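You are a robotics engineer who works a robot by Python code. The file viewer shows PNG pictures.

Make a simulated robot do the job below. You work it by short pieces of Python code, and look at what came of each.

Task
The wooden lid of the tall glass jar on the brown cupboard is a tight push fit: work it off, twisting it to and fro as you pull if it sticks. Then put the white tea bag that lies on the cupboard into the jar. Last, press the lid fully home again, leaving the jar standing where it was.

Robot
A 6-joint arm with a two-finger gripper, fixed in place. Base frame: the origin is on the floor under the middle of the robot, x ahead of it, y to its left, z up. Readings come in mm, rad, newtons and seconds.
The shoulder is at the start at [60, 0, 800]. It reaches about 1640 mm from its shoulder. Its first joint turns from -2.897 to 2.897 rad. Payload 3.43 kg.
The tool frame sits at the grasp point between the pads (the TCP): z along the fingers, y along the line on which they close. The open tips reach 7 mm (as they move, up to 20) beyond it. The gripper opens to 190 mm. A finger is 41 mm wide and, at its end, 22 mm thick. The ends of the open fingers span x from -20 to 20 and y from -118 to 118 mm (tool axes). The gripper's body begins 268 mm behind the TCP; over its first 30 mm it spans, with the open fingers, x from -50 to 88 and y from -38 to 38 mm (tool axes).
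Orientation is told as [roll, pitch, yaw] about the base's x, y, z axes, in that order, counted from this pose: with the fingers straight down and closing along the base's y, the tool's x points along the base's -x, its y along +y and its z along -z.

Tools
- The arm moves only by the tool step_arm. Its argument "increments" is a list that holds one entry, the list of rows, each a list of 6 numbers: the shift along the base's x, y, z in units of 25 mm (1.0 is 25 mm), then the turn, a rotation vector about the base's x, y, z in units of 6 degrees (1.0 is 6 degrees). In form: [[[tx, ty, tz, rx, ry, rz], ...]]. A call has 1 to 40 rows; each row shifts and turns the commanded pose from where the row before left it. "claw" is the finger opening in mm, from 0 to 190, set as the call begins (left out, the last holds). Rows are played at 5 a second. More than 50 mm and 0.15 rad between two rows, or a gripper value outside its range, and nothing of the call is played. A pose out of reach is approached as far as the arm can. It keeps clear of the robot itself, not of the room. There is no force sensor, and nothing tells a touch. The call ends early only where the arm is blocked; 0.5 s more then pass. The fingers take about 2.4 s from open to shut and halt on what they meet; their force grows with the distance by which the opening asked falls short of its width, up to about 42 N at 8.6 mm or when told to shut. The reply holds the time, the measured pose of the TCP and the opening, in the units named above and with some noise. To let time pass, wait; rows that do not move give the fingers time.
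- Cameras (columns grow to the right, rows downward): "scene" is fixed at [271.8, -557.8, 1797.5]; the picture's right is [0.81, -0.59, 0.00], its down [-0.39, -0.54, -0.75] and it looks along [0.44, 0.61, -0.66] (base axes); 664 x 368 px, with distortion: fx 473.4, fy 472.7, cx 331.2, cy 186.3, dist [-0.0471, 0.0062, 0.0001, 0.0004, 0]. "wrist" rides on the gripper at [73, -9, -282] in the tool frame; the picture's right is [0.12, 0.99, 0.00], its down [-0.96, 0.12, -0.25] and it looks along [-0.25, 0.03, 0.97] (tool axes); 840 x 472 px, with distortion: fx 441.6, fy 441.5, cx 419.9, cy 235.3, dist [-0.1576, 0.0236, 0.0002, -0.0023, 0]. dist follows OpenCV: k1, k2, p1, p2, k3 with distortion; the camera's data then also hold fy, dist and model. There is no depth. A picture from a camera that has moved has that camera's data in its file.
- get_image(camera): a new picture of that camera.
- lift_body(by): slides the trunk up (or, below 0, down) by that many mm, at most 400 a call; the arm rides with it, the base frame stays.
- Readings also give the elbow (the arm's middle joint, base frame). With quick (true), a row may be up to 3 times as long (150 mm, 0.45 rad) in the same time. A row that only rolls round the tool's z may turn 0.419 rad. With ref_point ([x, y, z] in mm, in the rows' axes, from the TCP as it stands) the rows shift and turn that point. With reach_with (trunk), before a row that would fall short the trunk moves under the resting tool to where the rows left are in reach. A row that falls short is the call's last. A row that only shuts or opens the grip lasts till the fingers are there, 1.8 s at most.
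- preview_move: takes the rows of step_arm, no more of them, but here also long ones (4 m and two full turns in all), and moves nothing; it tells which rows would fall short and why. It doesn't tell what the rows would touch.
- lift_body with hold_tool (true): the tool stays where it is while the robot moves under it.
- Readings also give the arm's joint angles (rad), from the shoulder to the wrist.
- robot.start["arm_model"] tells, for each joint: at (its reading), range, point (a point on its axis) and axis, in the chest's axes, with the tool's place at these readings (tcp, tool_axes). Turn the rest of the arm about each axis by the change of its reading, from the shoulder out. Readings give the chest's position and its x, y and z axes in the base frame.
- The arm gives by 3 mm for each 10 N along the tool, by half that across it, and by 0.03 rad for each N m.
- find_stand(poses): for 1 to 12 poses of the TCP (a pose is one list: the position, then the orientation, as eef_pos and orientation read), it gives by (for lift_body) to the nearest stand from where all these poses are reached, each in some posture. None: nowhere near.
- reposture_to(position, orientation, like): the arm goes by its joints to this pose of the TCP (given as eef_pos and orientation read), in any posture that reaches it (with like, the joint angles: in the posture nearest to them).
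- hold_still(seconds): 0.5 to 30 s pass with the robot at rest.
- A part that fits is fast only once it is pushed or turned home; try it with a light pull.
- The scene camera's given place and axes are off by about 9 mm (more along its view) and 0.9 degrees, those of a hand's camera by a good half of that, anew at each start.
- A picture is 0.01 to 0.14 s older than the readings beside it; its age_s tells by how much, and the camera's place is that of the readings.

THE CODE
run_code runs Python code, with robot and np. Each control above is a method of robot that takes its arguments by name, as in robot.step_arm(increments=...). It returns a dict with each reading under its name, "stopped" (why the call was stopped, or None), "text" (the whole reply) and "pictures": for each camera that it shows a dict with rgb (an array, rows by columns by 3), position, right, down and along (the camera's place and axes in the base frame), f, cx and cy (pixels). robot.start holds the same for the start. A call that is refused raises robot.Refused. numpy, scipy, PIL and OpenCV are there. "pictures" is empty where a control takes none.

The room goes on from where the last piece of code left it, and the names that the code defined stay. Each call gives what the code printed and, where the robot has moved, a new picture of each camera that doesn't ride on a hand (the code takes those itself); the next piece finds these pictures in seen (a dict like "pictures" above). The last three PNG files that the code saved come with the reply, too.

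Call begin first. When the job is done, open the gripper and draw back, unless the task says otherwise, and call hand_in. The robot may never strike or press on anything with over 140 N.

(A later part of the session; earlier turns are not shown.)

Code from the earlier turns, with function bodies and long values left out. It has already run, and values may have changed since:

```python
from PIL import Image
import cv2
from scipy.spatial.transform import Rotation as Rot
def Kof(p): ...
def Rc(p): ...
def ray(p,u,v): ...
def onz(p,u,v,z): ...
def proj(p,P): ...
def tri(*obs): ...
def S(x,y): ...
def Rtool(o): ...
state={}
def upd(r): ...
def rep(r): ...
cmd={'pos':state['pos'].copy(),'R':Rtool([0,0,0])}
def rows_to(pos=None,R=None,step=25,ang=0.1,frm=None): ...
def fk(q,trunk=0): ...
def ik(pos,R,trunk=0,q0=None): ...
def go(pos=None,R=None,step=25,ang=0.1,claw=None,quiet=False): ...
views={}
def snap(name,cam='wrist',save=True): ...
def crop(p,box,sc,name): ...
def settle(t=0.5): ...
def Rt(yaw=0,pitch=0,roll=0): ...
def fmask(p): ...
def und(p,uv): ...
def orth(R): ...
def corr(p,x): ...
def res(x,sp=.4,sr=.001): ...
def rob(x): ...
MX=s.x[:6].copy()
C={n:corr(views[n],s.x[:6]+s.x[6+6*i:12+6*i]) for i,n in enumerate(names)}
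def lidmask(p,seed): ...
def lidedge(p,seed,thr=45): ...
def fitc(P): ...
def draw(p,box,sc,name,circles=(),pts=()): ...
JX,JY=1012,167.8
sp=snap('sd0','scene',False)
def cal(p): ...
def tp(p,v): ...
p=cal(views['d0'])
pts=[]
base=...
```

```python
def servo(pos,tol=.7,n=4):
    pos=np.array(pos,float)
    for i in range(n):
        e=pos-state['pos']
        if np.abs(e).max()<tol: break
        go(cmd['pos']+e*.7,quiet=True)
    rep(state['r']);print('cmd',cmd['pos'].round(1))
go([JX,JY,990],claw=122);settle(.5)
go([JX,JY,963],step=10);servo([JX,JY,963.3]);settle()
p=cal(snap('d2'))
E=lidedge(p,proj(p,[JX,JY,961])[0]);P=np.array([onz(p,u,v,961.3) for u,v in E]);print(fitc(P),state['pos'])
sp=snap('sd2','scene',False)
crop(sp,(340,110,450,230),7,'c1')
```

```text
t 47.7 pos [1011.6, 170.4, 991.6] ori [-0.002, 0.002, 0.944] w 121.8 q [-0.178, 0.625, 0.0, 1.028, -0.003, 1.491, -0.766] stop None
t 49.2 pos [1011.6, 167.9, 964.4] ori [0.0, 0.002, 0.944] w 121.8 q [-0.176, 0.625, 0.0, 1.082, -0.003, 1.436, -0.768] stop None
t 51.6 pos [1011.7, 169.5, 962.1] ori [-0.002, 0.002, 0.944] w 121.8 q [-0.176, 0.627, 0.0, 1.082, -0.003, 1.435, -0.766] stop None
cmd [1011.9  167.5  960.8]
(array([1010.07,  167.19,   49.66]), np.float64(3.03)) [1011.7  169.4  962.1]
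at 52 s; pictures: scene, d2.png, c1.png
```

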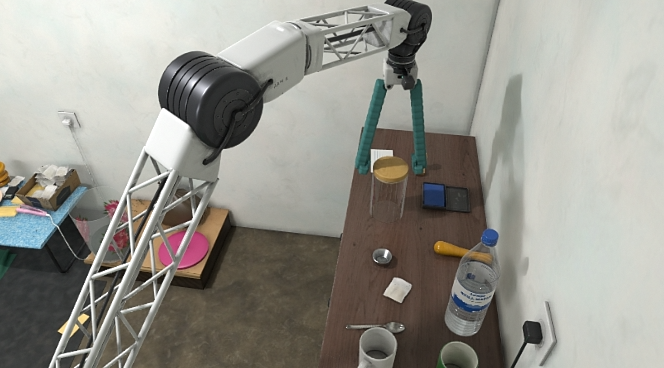

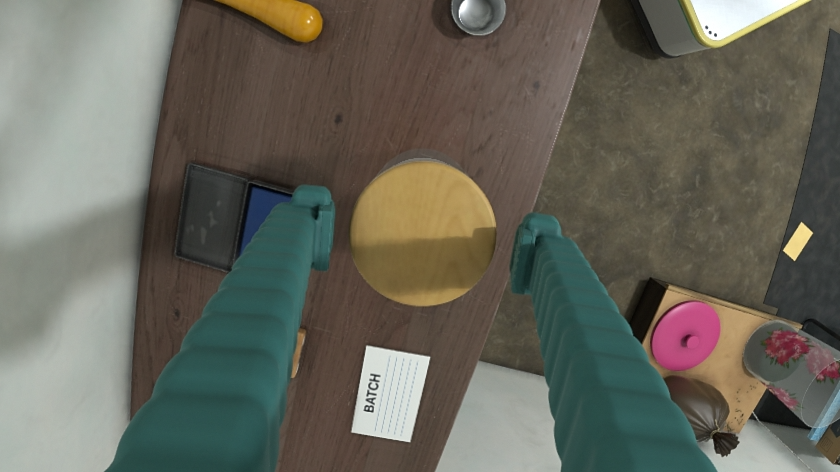

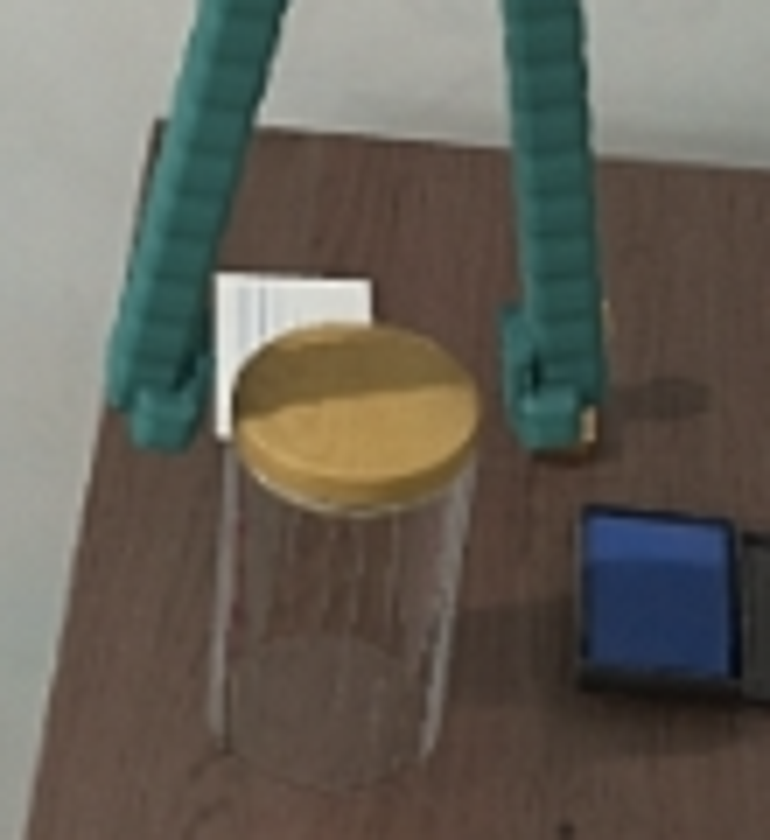

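```python
go([1011.3,167,962.3]);
def grip(w,n=3):
    r=upd(robot.step_arm(increments=[[[0]*6]*n],claw=w));settle();rep(state['r']);return r
grip(104);grip(85)
p=cal(snap('d3'))
sp=snap('sd3','scene',False)
crop(sp,(340,110,450,230),7,'c1')
crop(p,(290,140,570,320),4,'c2')
```

```text
t 52.7 pos [1010.7, 167.9, 964.0] ori [-0.002, 0.002, 0.944] w 121.8 q [-0.176, 0.623, 0.0, 1.084, -0.003, 1.435, -0.766] stop None
t 54.5 pos [1010.9, 167.9, 963.9] ori [-0.002, 0.002, 0.944] w 103.6 q [-0.176, 0.623, 0.0, 1.084, -0.003, 1.435, -0.766] stop None
t 56.4 pos [1011.1, 167.9, 963.9] ori [-0.002, 0.002, 0.944] w 99.7 q [-0.176, 0.623, 0.0, 1.084, -0.003, 1.436, -0.766] stop None
at 56 s; pictures: scene, d3.png, c1.png, c2.png
```

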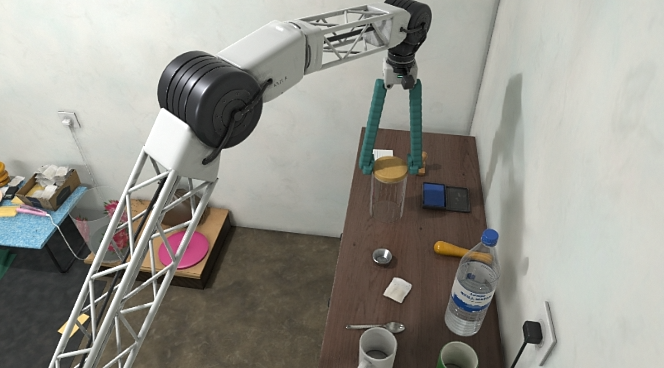

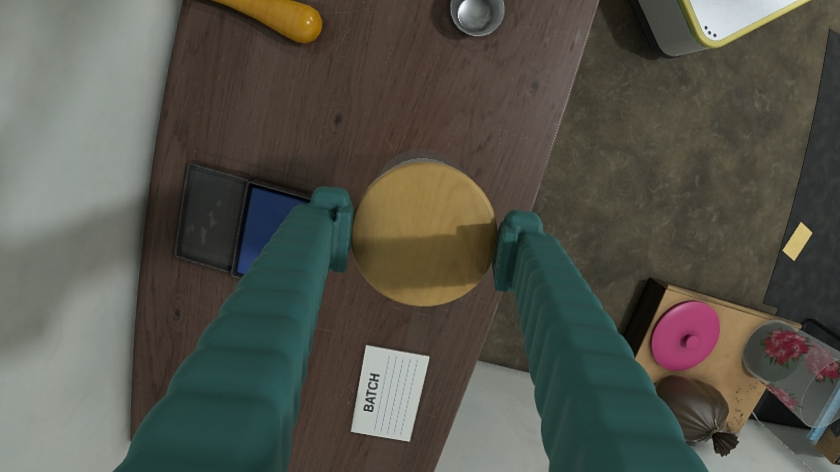

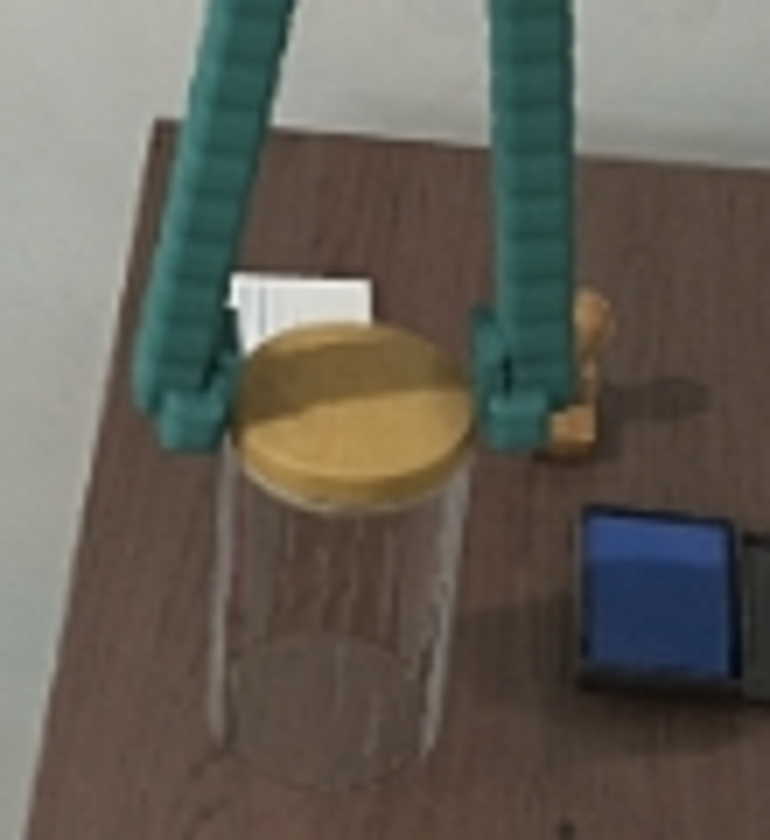

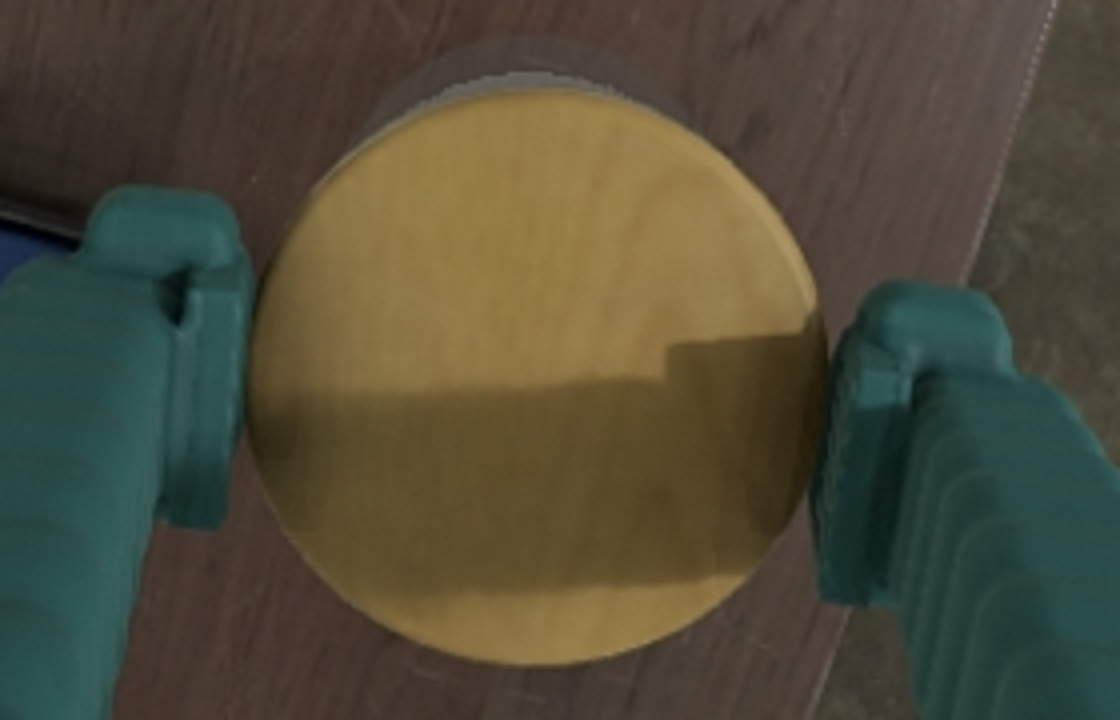

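```python
def play(rows,**kw):
    r=robot.step_arm(increments=[[list(map(float,x)) for x in rows]],**kw);upd(r)
    if r['stopped']: print('STOPPED',r['text'])
    for x in rows:
        cmd['pos']=cmd['pos']+25*np.array(x[:3]);cmd['R']=Rot.from_rotvec(np.radians(6*np.array(x[3:],float))).as_matrix()@cmd['R']
    rep(r);return r
def twist(dz,cycles,amp=1.0,half=2):
    seq=([1]*half+[-1]*(2*half)+[1]*half)*cycles
    return [[0,0,dz/25/len(seq),0,0,amp*s] for s in seq]
play(twist(7,2));settle();rep(state['r'])
p=cal(snap('d4'))
sp=snap('sd4','scene',False)
def side(ps,box,sc,name):
    ims=[np.array(Image.fromarray(p['rgb']).crop(box).resize((int((box[2]-box[0])*sc),int((box[3]-box[1])*sc)),Image.BICUBIC)) for p in ps]
    Image.fromarray(np.hstack(ims)).save(name+'.png')
side([views['sd3'],sp],(355,140,430,230),9,'c1')
side([views['d3'],p],(310,140,540,320),3,'c2')
```

```text
t 60.0 pos [1011.3, 168.3, 970.8] ori [0.003, 0.003, 0.943] w 99.7 q [-0.175, 0.625, 0.0, 1.068, -0.002, 1.452, -0.77] stop None
t 60.5 pos [1011.4, 168.3, 970.9] ori [0.003, 0.003, 0.943] w 99.7 q [-0.175, 0.625, 0.0, 1.068, -0.002, 1.45, -0.77] stop None
at 60 s; pictures: scene, d4.png, c1.png, c2.png
```

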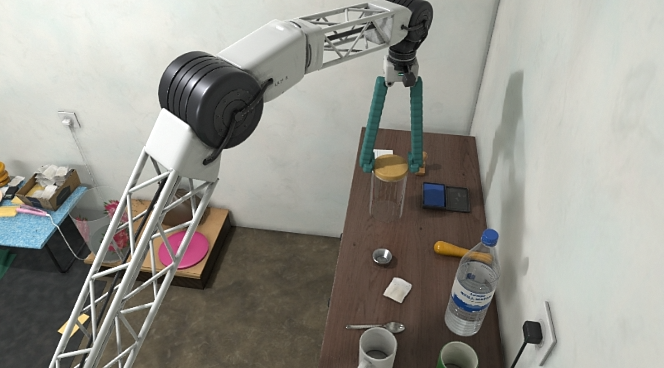

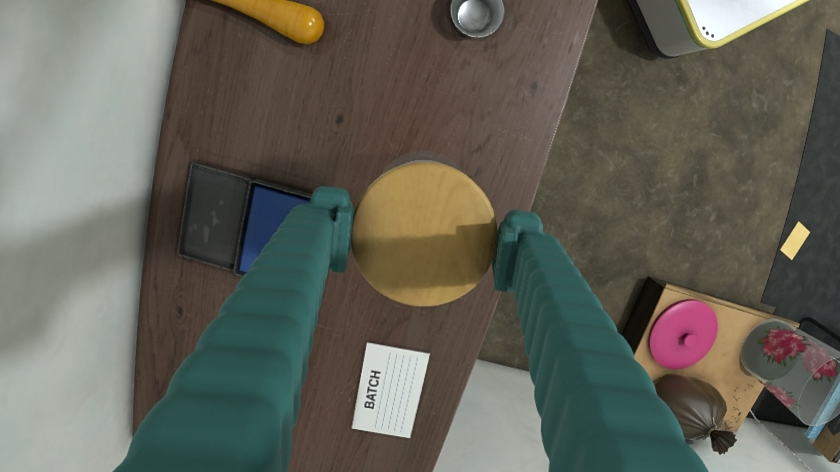

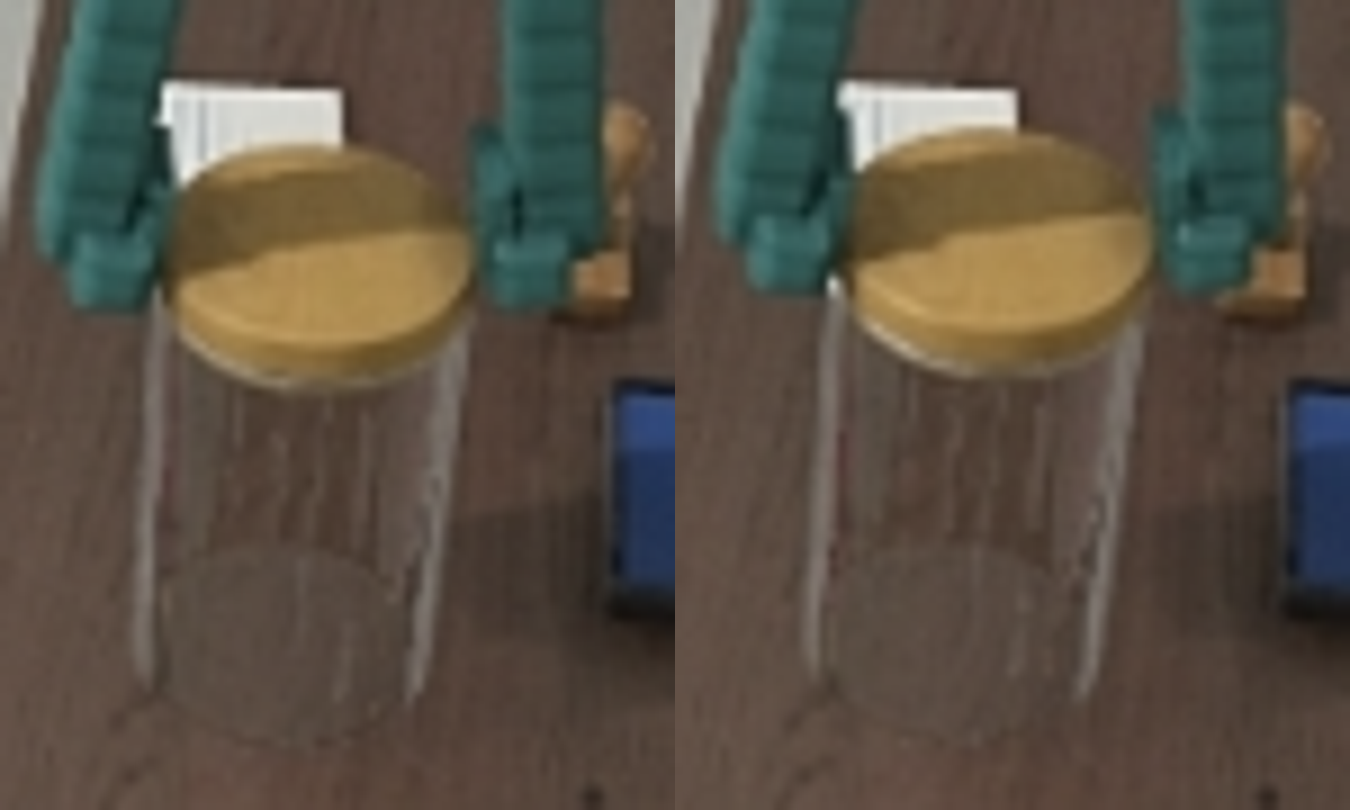

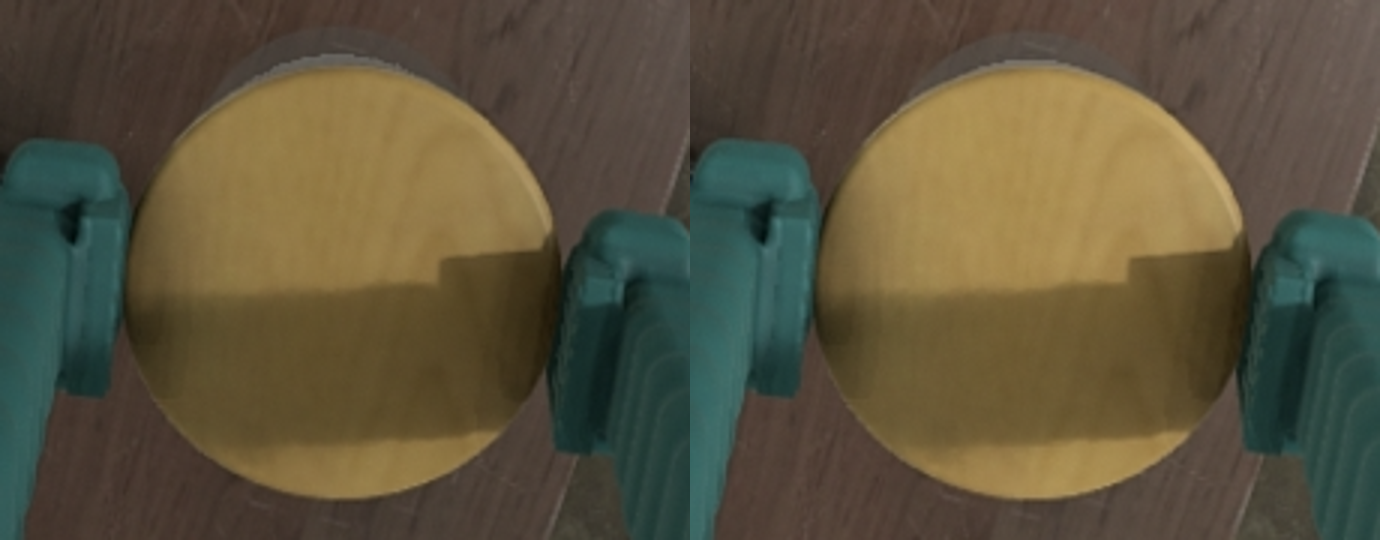

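```python
play(twist(9,3));settle();rep(state['r'])
p=cal(snap('d5'))
sp=snap('sd5','scene',False)
side([views['sd3'],sp],(355,140,430,230),9,'c1')
side([views['d3'],p],(310,140,540,320),3,'c2')
```

```text
t 65.7 pos [1011.3, 168.2, 980.5] ori [0.002, 0.001, 0.943] w 99.7 q [-0.175, 0.623, 0.0, 1.056, 0.002, 1.464, -0.768] stop None
t 66.2 pos [1011.2, 168.3, 980.6] ori [0.003, 0.0, 0.941] w 99.7 q [-0.175, 0.623, 0.0, 1.056, 0.0, 1.464, -0.766] stop None
at 66 s; pictures: scene, d5.png, c1.png, c2.png
```

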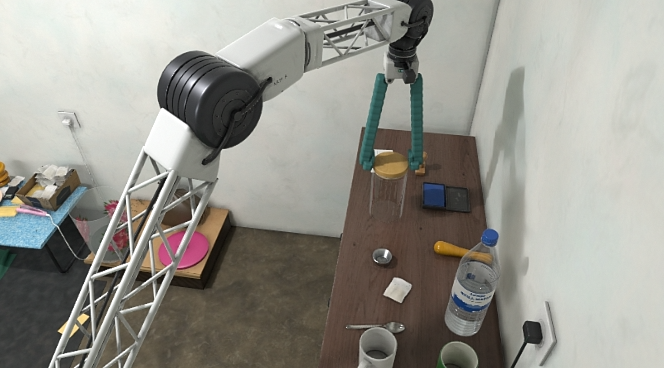

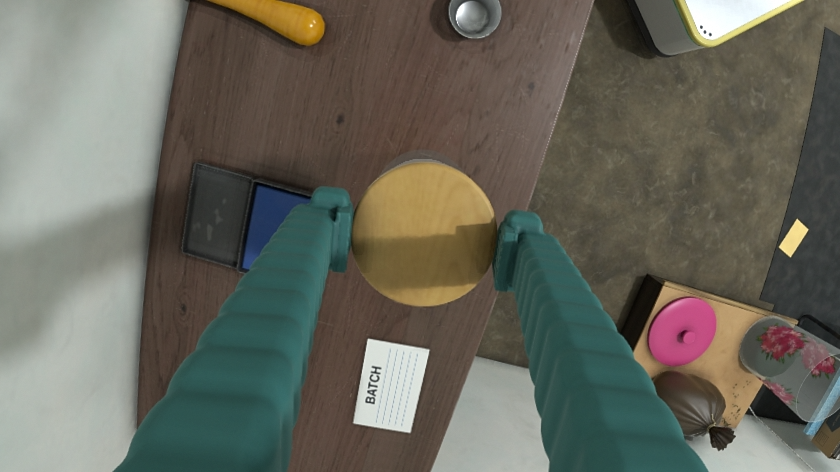

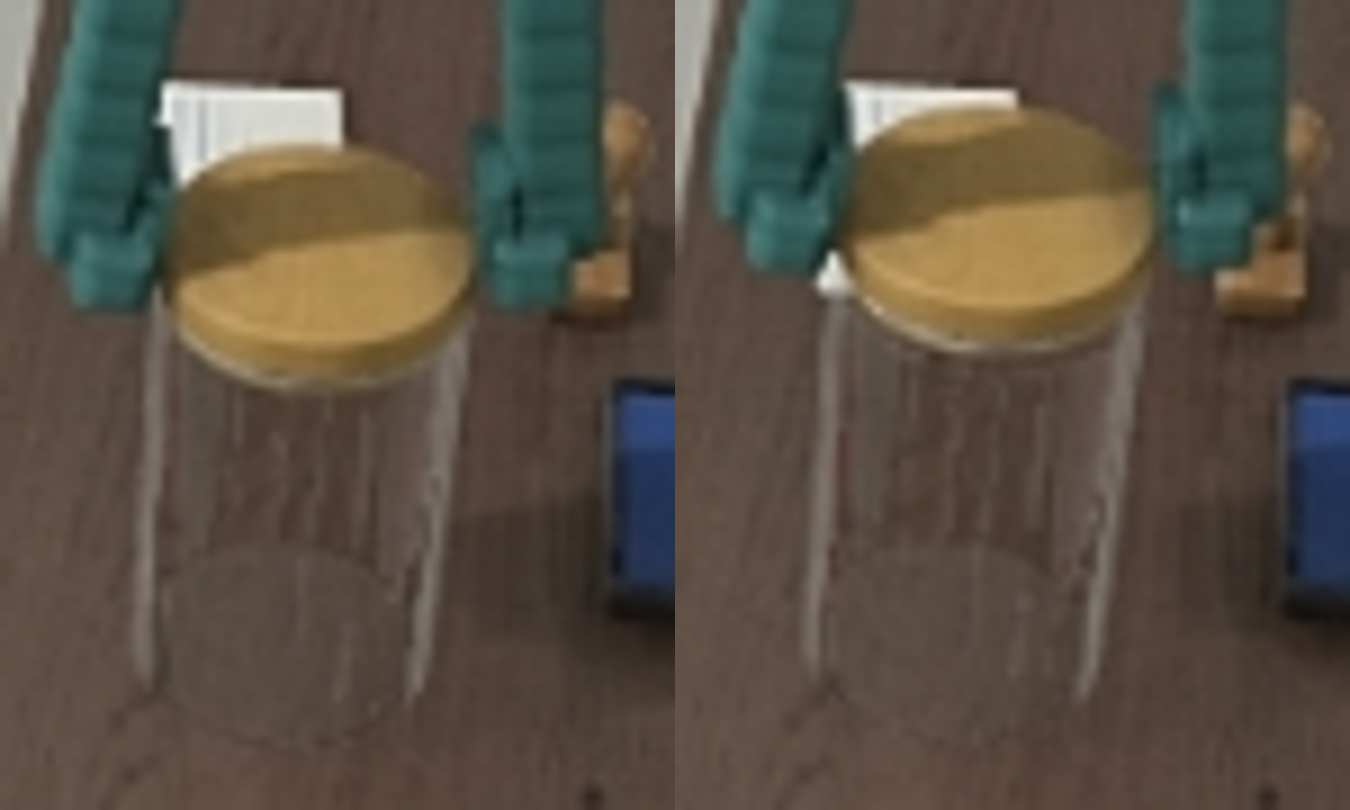

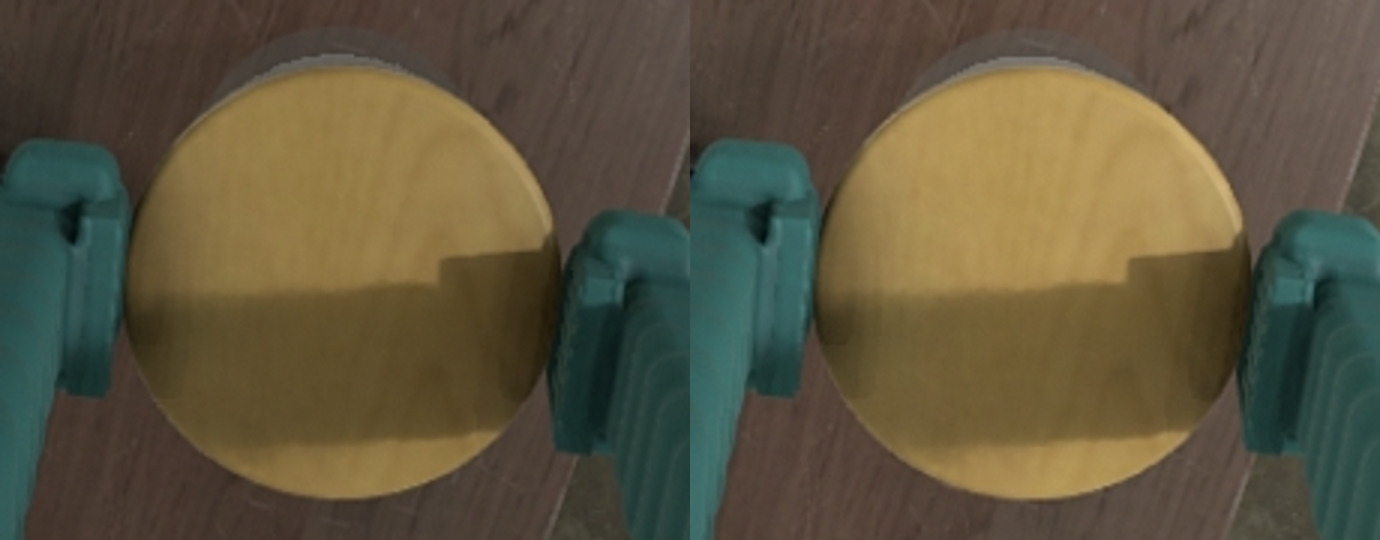

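```python
go([1011.3,167,1000],step=5);go([1011.3,167,1040],step=10);settle()
p=cal(snap('d6'))
sp=snap('sd6','scene',False)
side([views['sd3'],sp],(355,120,430,230),8,'c1')
def ortho(p,x0,x1,y0,y1,z,sc,name,grid=50):
    xs=np.arange(x1,x0,-1/sc);ys=np.arange(y1,y0,-1/sc)
    X,Y=np.meshgrid(xs,ys,indexing='ij');P=np.c_[X.ravel(),Y.ravel(),np.full(X.size,z)]
    uv=proj(p,P).reshape(*X.shape,2).astype(np.float32)
    im=cv2.remap(p['rgb'],uv[...,0],uv[...,1],cv2.INTER_CUBIC)
    if grid:
      for x in range(int(np.ceil(x0/grid)*grid),int(x1),grid):
        r=int((x1-x)*sc);cv2.putText(im,str(x),(0,r),0,.4,(255,255,0))
        for y in range(int(np.ceil(y0/grid)*grid),int(y1),grid):
            c=int((y1-y)*sc);cv2.drawMarker(im,(c,r),(0,255,255),0,5);cv2.putText(im,str(y),(c,12),0,.4,(255,255,0))
    if name: Image.fromarray(im).save(name+'.png')
    return im
_=ortho(C['b0'],700,1350,-300,500,781,1.4,'c2')
```

```text
t 67.4 pos [1011.5, 167.7, 1000.6] ori [0.002, -0.002, 0.941] w 99.7 q [-0.175, 0.623, 0.0, 1.014, 0.002, 1.504, -0.766] stop None
t 68.6 pos [1012.5, 167.5, 1039.7] ori [0.002, 0.0, 0.941] w 99.7 q [-0.175, 0.628, 0.0, 0.925, 0.0, 1.588, -0.766] stop None
at 69 s; pictures: scene, d6.png, c1.png, c2.png
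```

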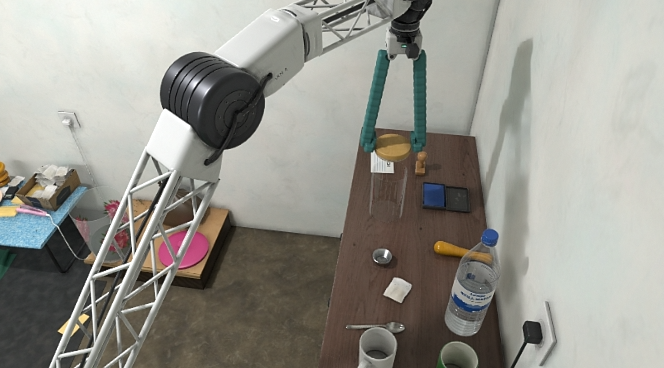

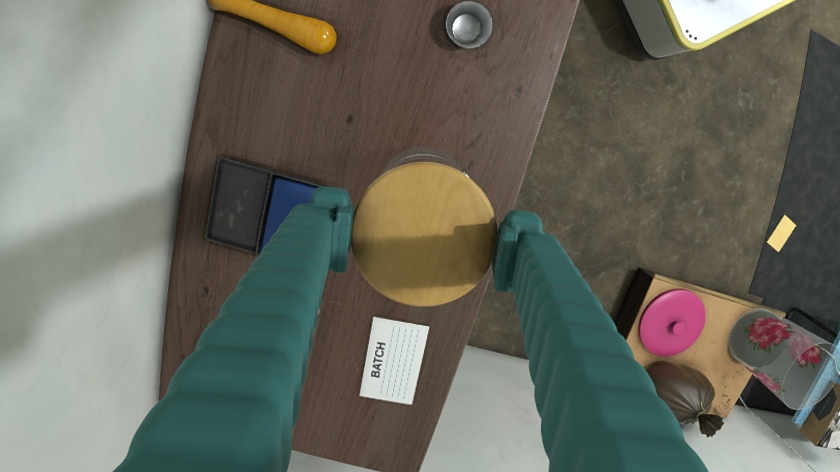

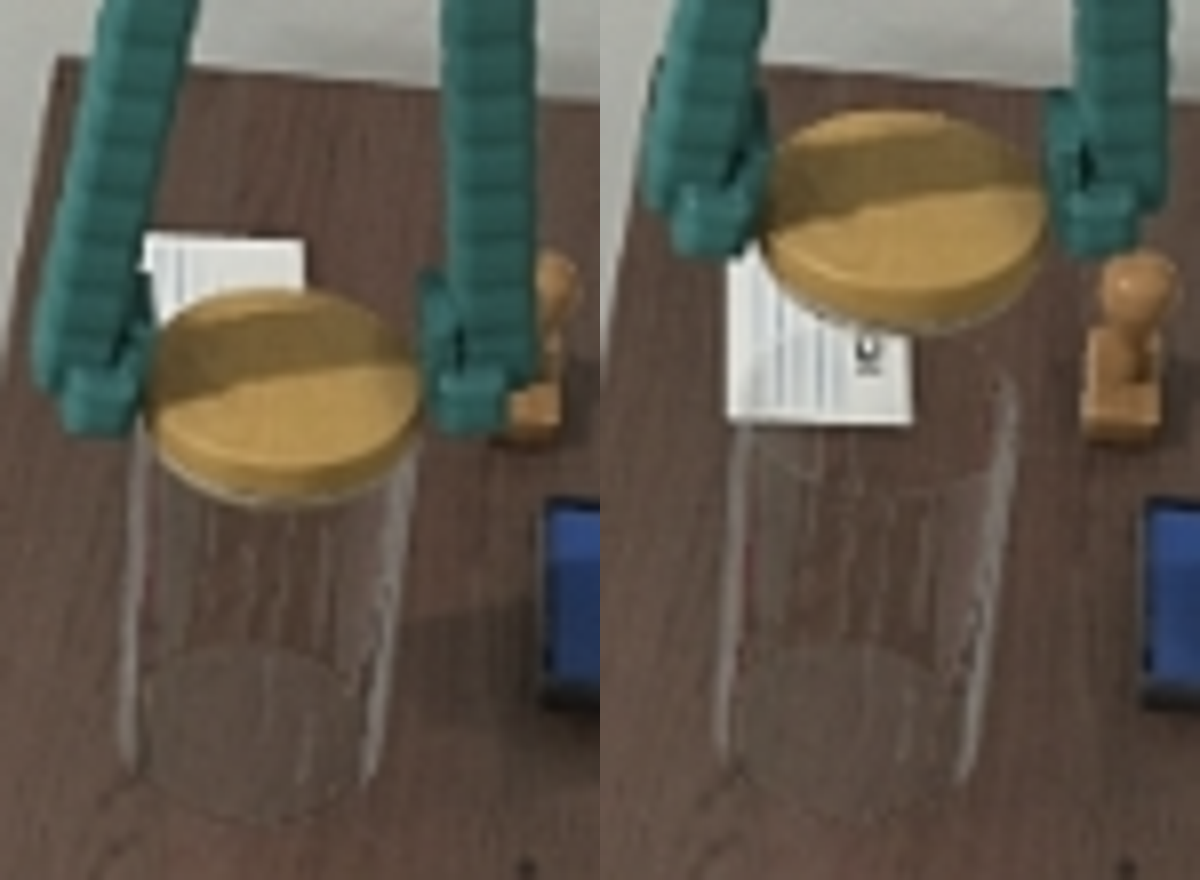

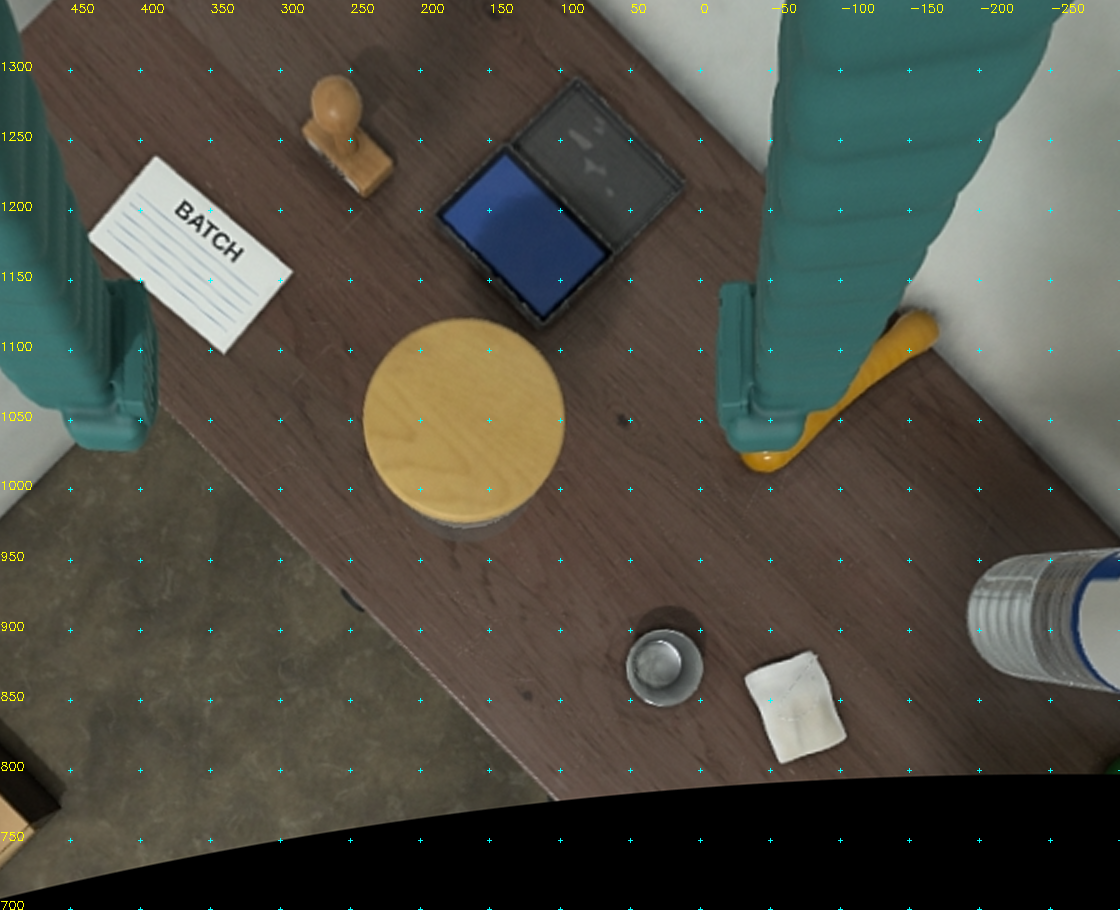

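```python
GRIP0=dict(tcp=views['d3']['tcp'].copy())
go([1000,42,1040],Rt(85),step=20);settle()
p=cal(snap('e0'))
go([1000,42,900],step=20);settle()
p=cal(snap('e1'))
draw(p,(200,20,650,400),2.5,'c1',circles=[(1000,42,781,50,(255,0,0)),(JX,JY,781,49,(0,255,0)),(JX,JY,946,49,(0,255,255))])
```

```text
t 71.0 pos [999.1, 43.8, 1043.0] ori [-0.004, 0.0, 1.48] w 99.7 q [-0.047, 0.576, 0.0, 1.019, 0.0, 1.543, -1.435] stop None
t 73.4 pos [1000.8, 41.7, 900.6] ori [0.005, -0.001, 1.479] w 99.7 q [-0.045, 0.597, 0.0, 1.255, 0.0, 1.292, -1.436] stop None
at 74 s; pictures: scene, e0.png, e1.png, c1.png
```

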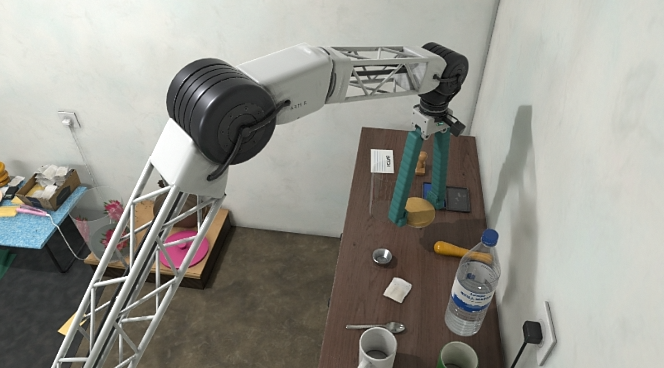

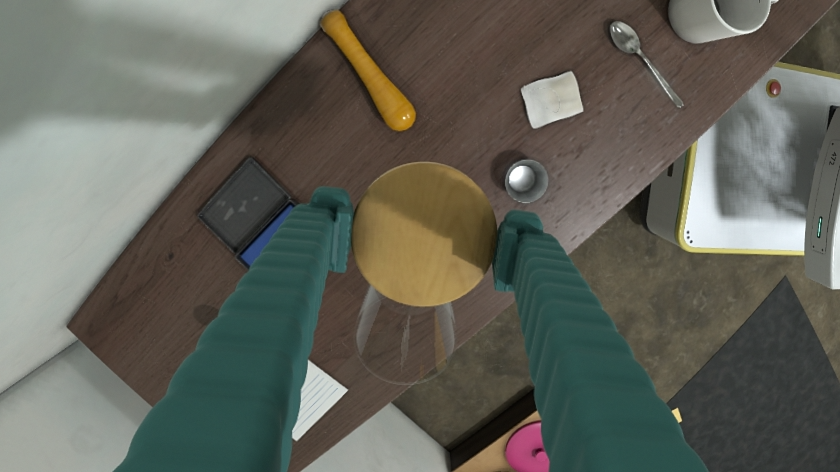

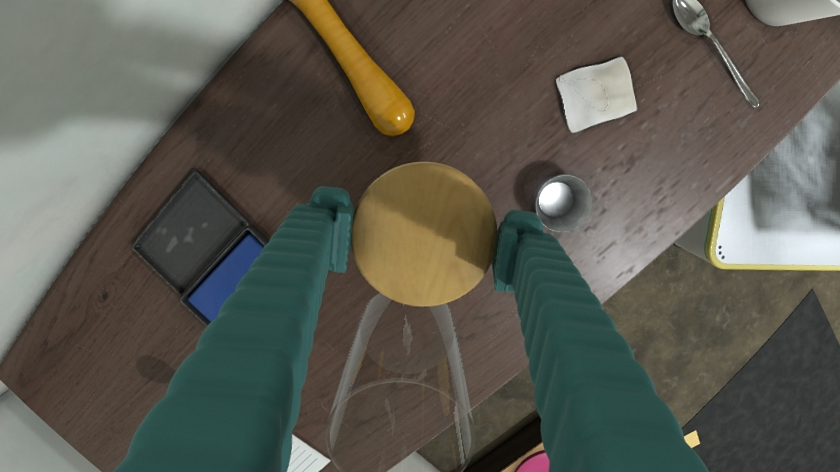

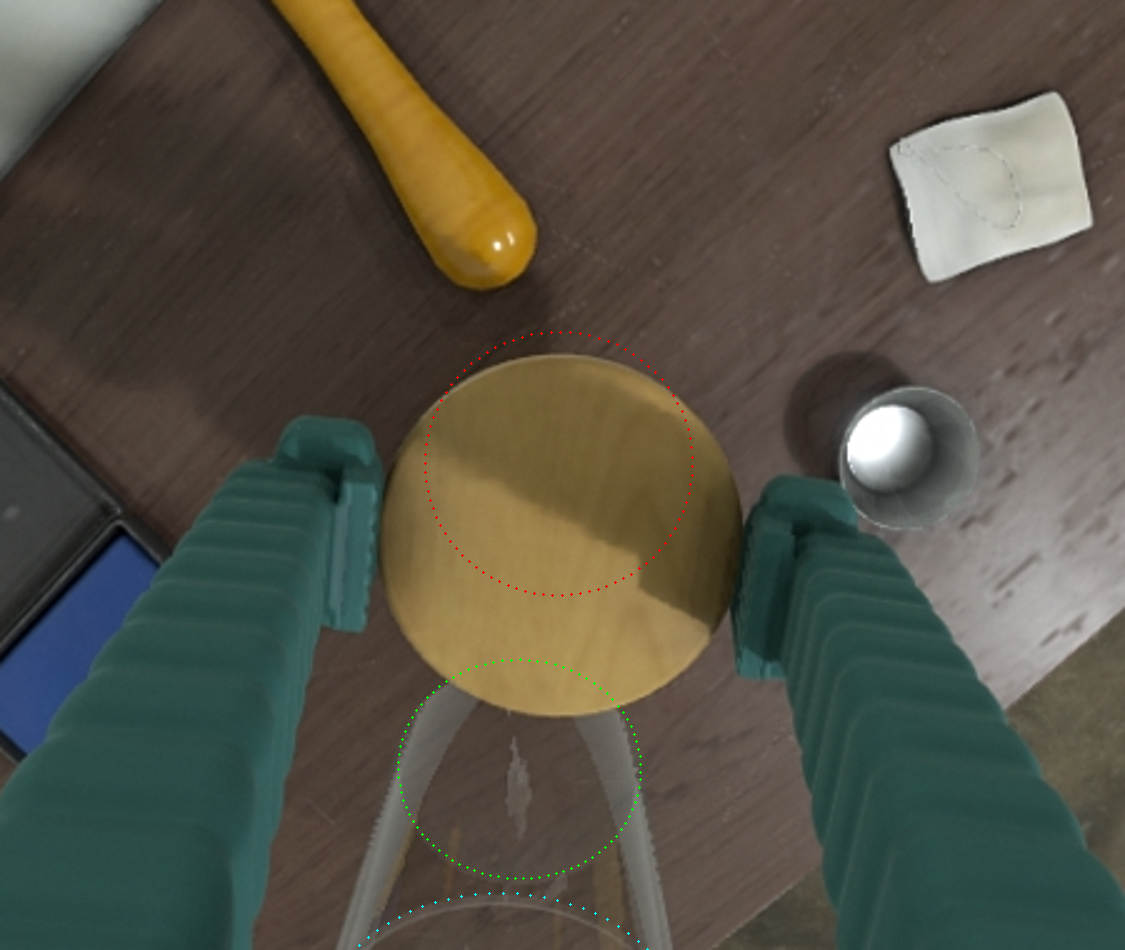

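```python
go([1000,44,820],step=12);settle()
for z in np.arange(816,800,-2.0):
    go([1000,44,z],quiet=True);settle()
    e=state['pos'][2]-z
    print(z,state['pos'],round(e,2),state['w'])
    if e>3.0: break
p=cal(snap('e2'))
```

```text
t 75.7 pos [999.6, 44.2, 818.8] ori [0.003, -0.001, 1.479] w 99.7 q [-0.047, 0.627, 0.0, 1.365, 0.0, 1.154, -1.433] stop None
816.0 [998.6  44.9 815.5] -0.5 99.7
814.0 [997.4  44.7 814.8] 0.8 99.7
812.0 [999.2  44.8 810.9] -1.1 99.7
810.0 [1000.6   44.3  810.7] 0.7 99.7
808.0 [999.1  42.7 809.9] 1.9 99.7
806.0 [1000.6   43.8  808.9] 2.9 99.7
804.0 [1000.6   43.8  808.8] 4.8 99.7
at 83 s; pictures: scene, e2.png
```

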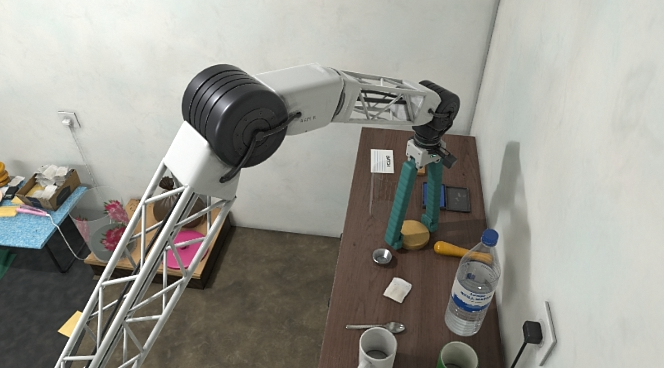

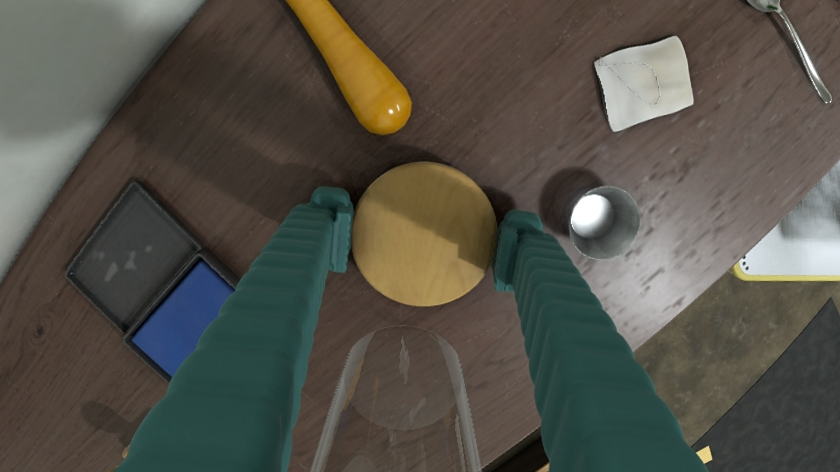

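```python
go([1000,44,807.5]);grip(118)
p=cal(snap('e3'))
go([1000,44,860],step=12);go([1000,44,1000],step=25);settle();snap('e4')
go([880,-20,1000],Rt(20));go([845,-67,900],Rt(15),claw=90);settle(1);snap('f0')
```

```text
t 83.8 pos [1000.6, 43.8, 809.0] ori [0.007, 0.001, 1.479] w 99.7 q [-0.049, 0.635, 0.0, 1.368, 0.0, 1.143, -1.433] stop None
t 85.7 pos [1000.6, 43.8, 808.9] ori [0.004, 0.001, 1.479] w 118.1 q [-0.049, 0.634, 0.0, 1.372, 0.0, 1.141, -1.433] stop None
t 87.1 pos [1001.6, 45.3, 861.2] ori [0.002, 0.001, 1.479] w 118.1 q [-0.047, 0.613, 0.0, 1.307, 0.0, 1.225, -1.433] stop None
t 88.8 pos [999.2, 45.0, 1001.7] ori [-0.001, 0.001, 1.479] w 118.1 q [-0.047, 0.576, 0.0, 1.098, 0.0, 1.466, -1.433] stop None
t 92.1 pos [880.6, -19.9, 1001.1] ori [-0.002, -0.001, 0.343] w 118.1 q [0.024, 0.386, 0.0, 1.429, -0.002, 1.325, -0.367] stop None
t 93.6 pos [844.8, -66.8, 902.2] ori [-0.003, -0.003, 0.261] w 89.8 q [0.086, 0.375, 0.0, 1.642, 0.0, 1.121, -0.347] stop None
at 95 s; pictures: scene, e3.png, e4.png, f0.png
```

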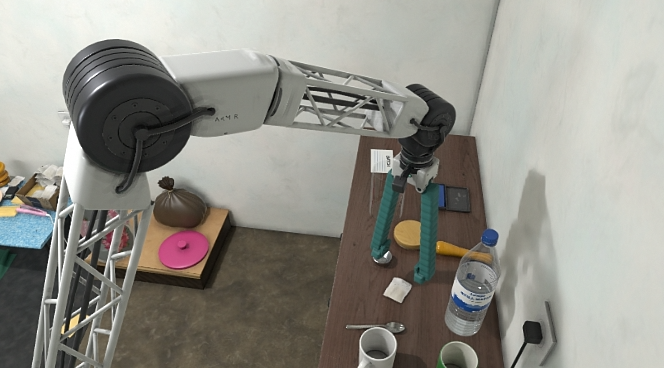

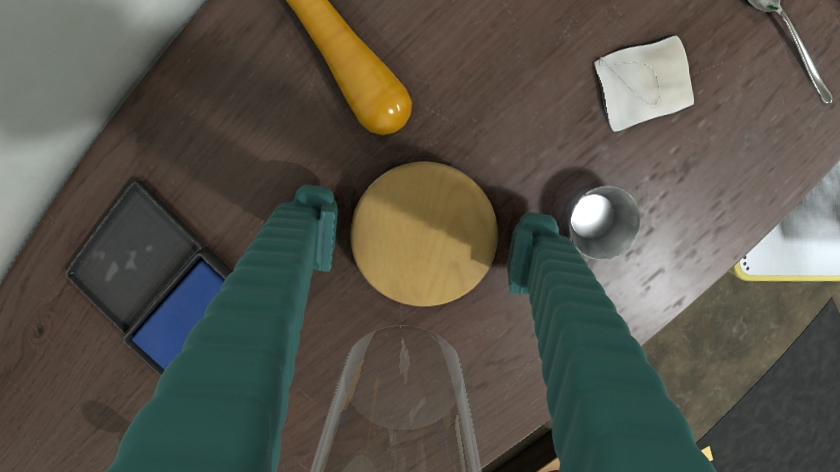

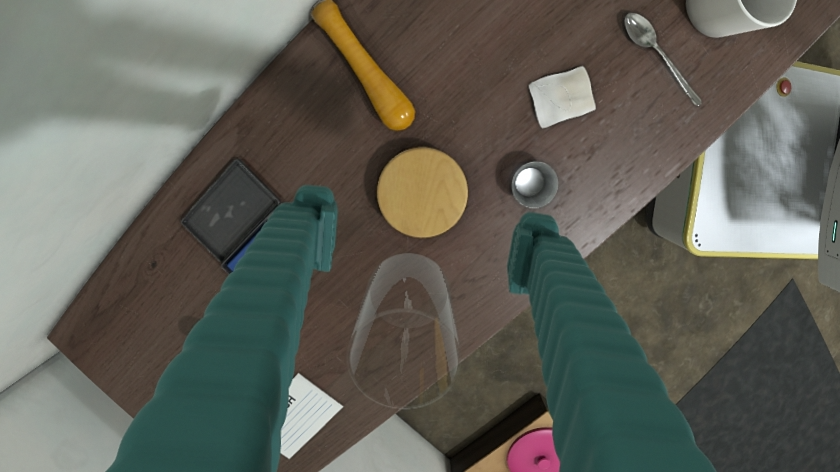

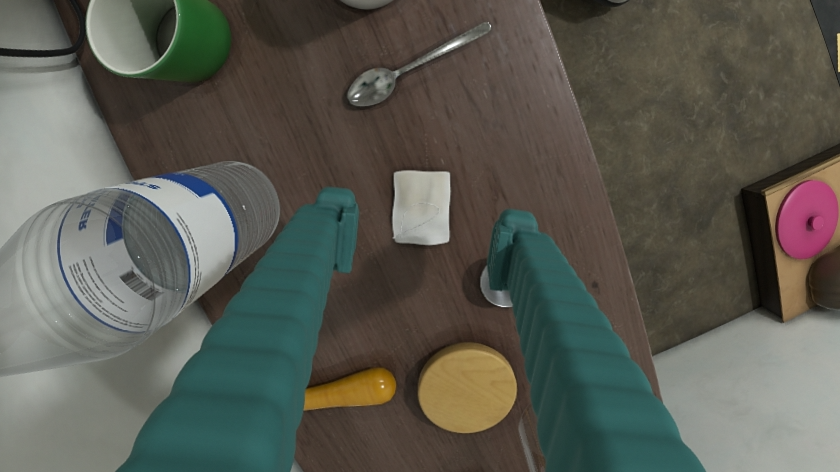

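```python
p=cal(views['f0'])
crop(p,(375,155,470,260),8,'c1')
_=ortho(p,780,920,-140,70,784,5,'c2',grid=20)
crop(views['e3'],(580,20,710,145),7,'c3')
```

```text
at 95 s; pictures: c1.png, c2.png, c3.png
```

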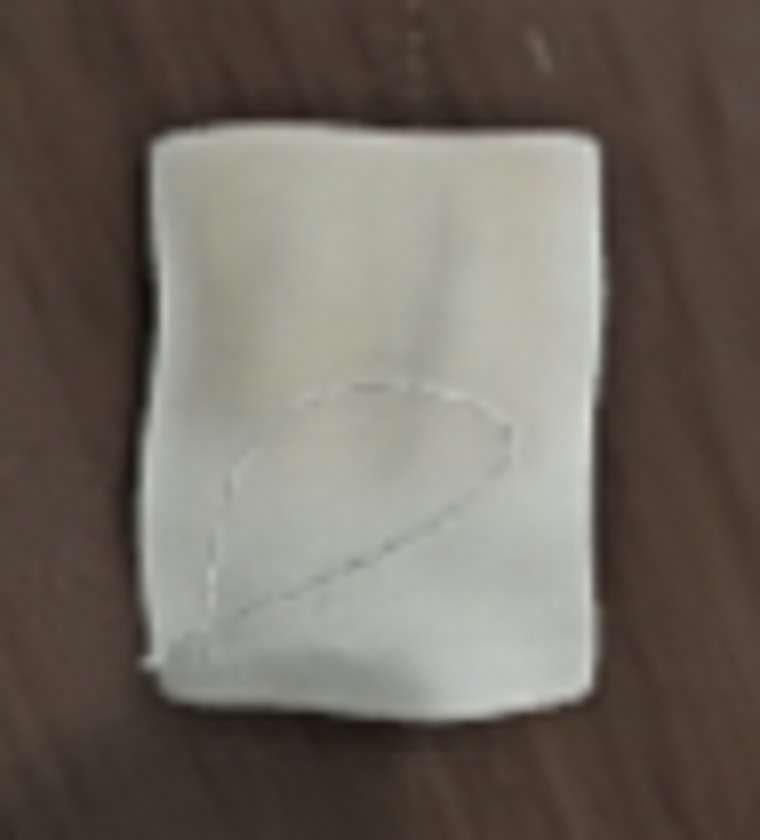

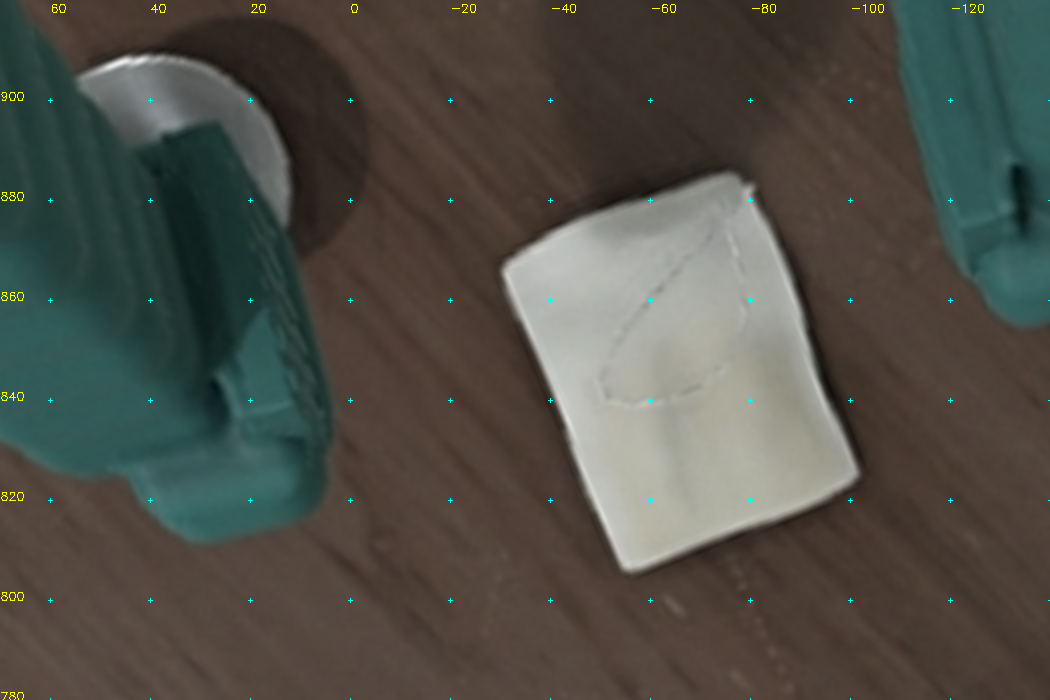

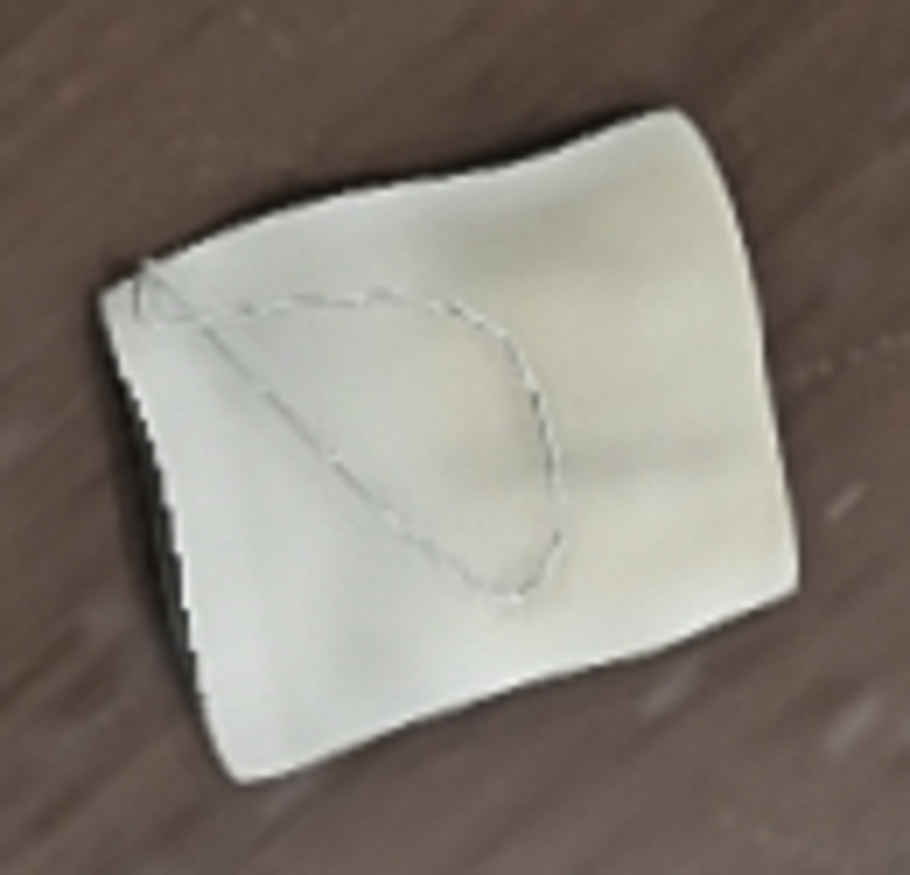

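```python
V={n:cal(views[n]) for n in ['e3','e4','f0','e1']}
print('cup',tri((C['b4'],349.5,158),(V['e3'],605,222),(V['e4'],535,184),(C['b0'],319,71)))
def B1(x,y): return (375+(x+.5)/8-.5,155+(y+.5)/8-.5)
def B3(x,y): return (580+(x+.5)/7-.5,20+(y+.5)/7-.5)
for a,b in [((152,135),(682,105)),((602,132),(800,592)),((598,698),(235,787)),((163,703),(99,295)),((515,440),(515,600))]:
    print(tri((V['f0'],*B1(*a)),(V['e3'],*B3(*b))))
for u,v in [(569,222),(641,222),(605,186),(605,259)]: print(onz(V['e3'],u,v,805).round(1))
```

```text
cup (array([875. ,  31.6, 804.2]), [0.5, 1.5, 2.1, 3.0])
(array([ 824.2, -102.6,  786.8]), [0.7, 0.7])
(array([804.8, -55.3, 785.4]), [0.5, 0.5])
(array([866.6, -30.2, 785. ]), [0.9, 0.9])
(array([885.9, -77.5, 786.7]), [0.8, 0.8])
(array([840.6, -51.3, 790.4]), [0.4, 0.4])
[900.6  31.1 805. ]
[847.4  29.4 805. ]
[877.6   5.3 805. ]
[870.8  57.  805. ]
at 95 s; pictures: none, as the robot has not moved
```

```python
BX,BY=845.5+11*np.cos(np.radians(22)),-66.4+11*np.sin(np.radians(22))
go([BX,BY,830],Rt(22),claw=67,step=15);settle();snap('f1')
go([BX,BY,801],step=6);settle();rep(state['r']);p=snap('f2')
crop(p,(320,130,560,330),4,'c1')
```

```text
t 96.0 pos [855.7, -61.5, 831.5] ori [0.0, 0.003, 0.383] w 67.0 q [0.077, 0.433, 0.0, 1.696, 0.0, 1.016, -0.459] stop None
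t 97.9 pos [855.4, -60.5, 802.6] ori [0.0, 0.001, 0.383] w 67.0 q [0.075, 0.45, 0.0, 1.73, -0.002, 0.962, -0.457] stop None
t 98.4 pos [855.7, -61.0, 802.6] ori [0.0, 0.001, 0.383] w 67.0 q [0.077, 0.45, 0.0, 1.73, 0.0, 0.962, -0.459] stop None
at 98 s; pictures: scene, f1.png, f2.png, c1.png
```

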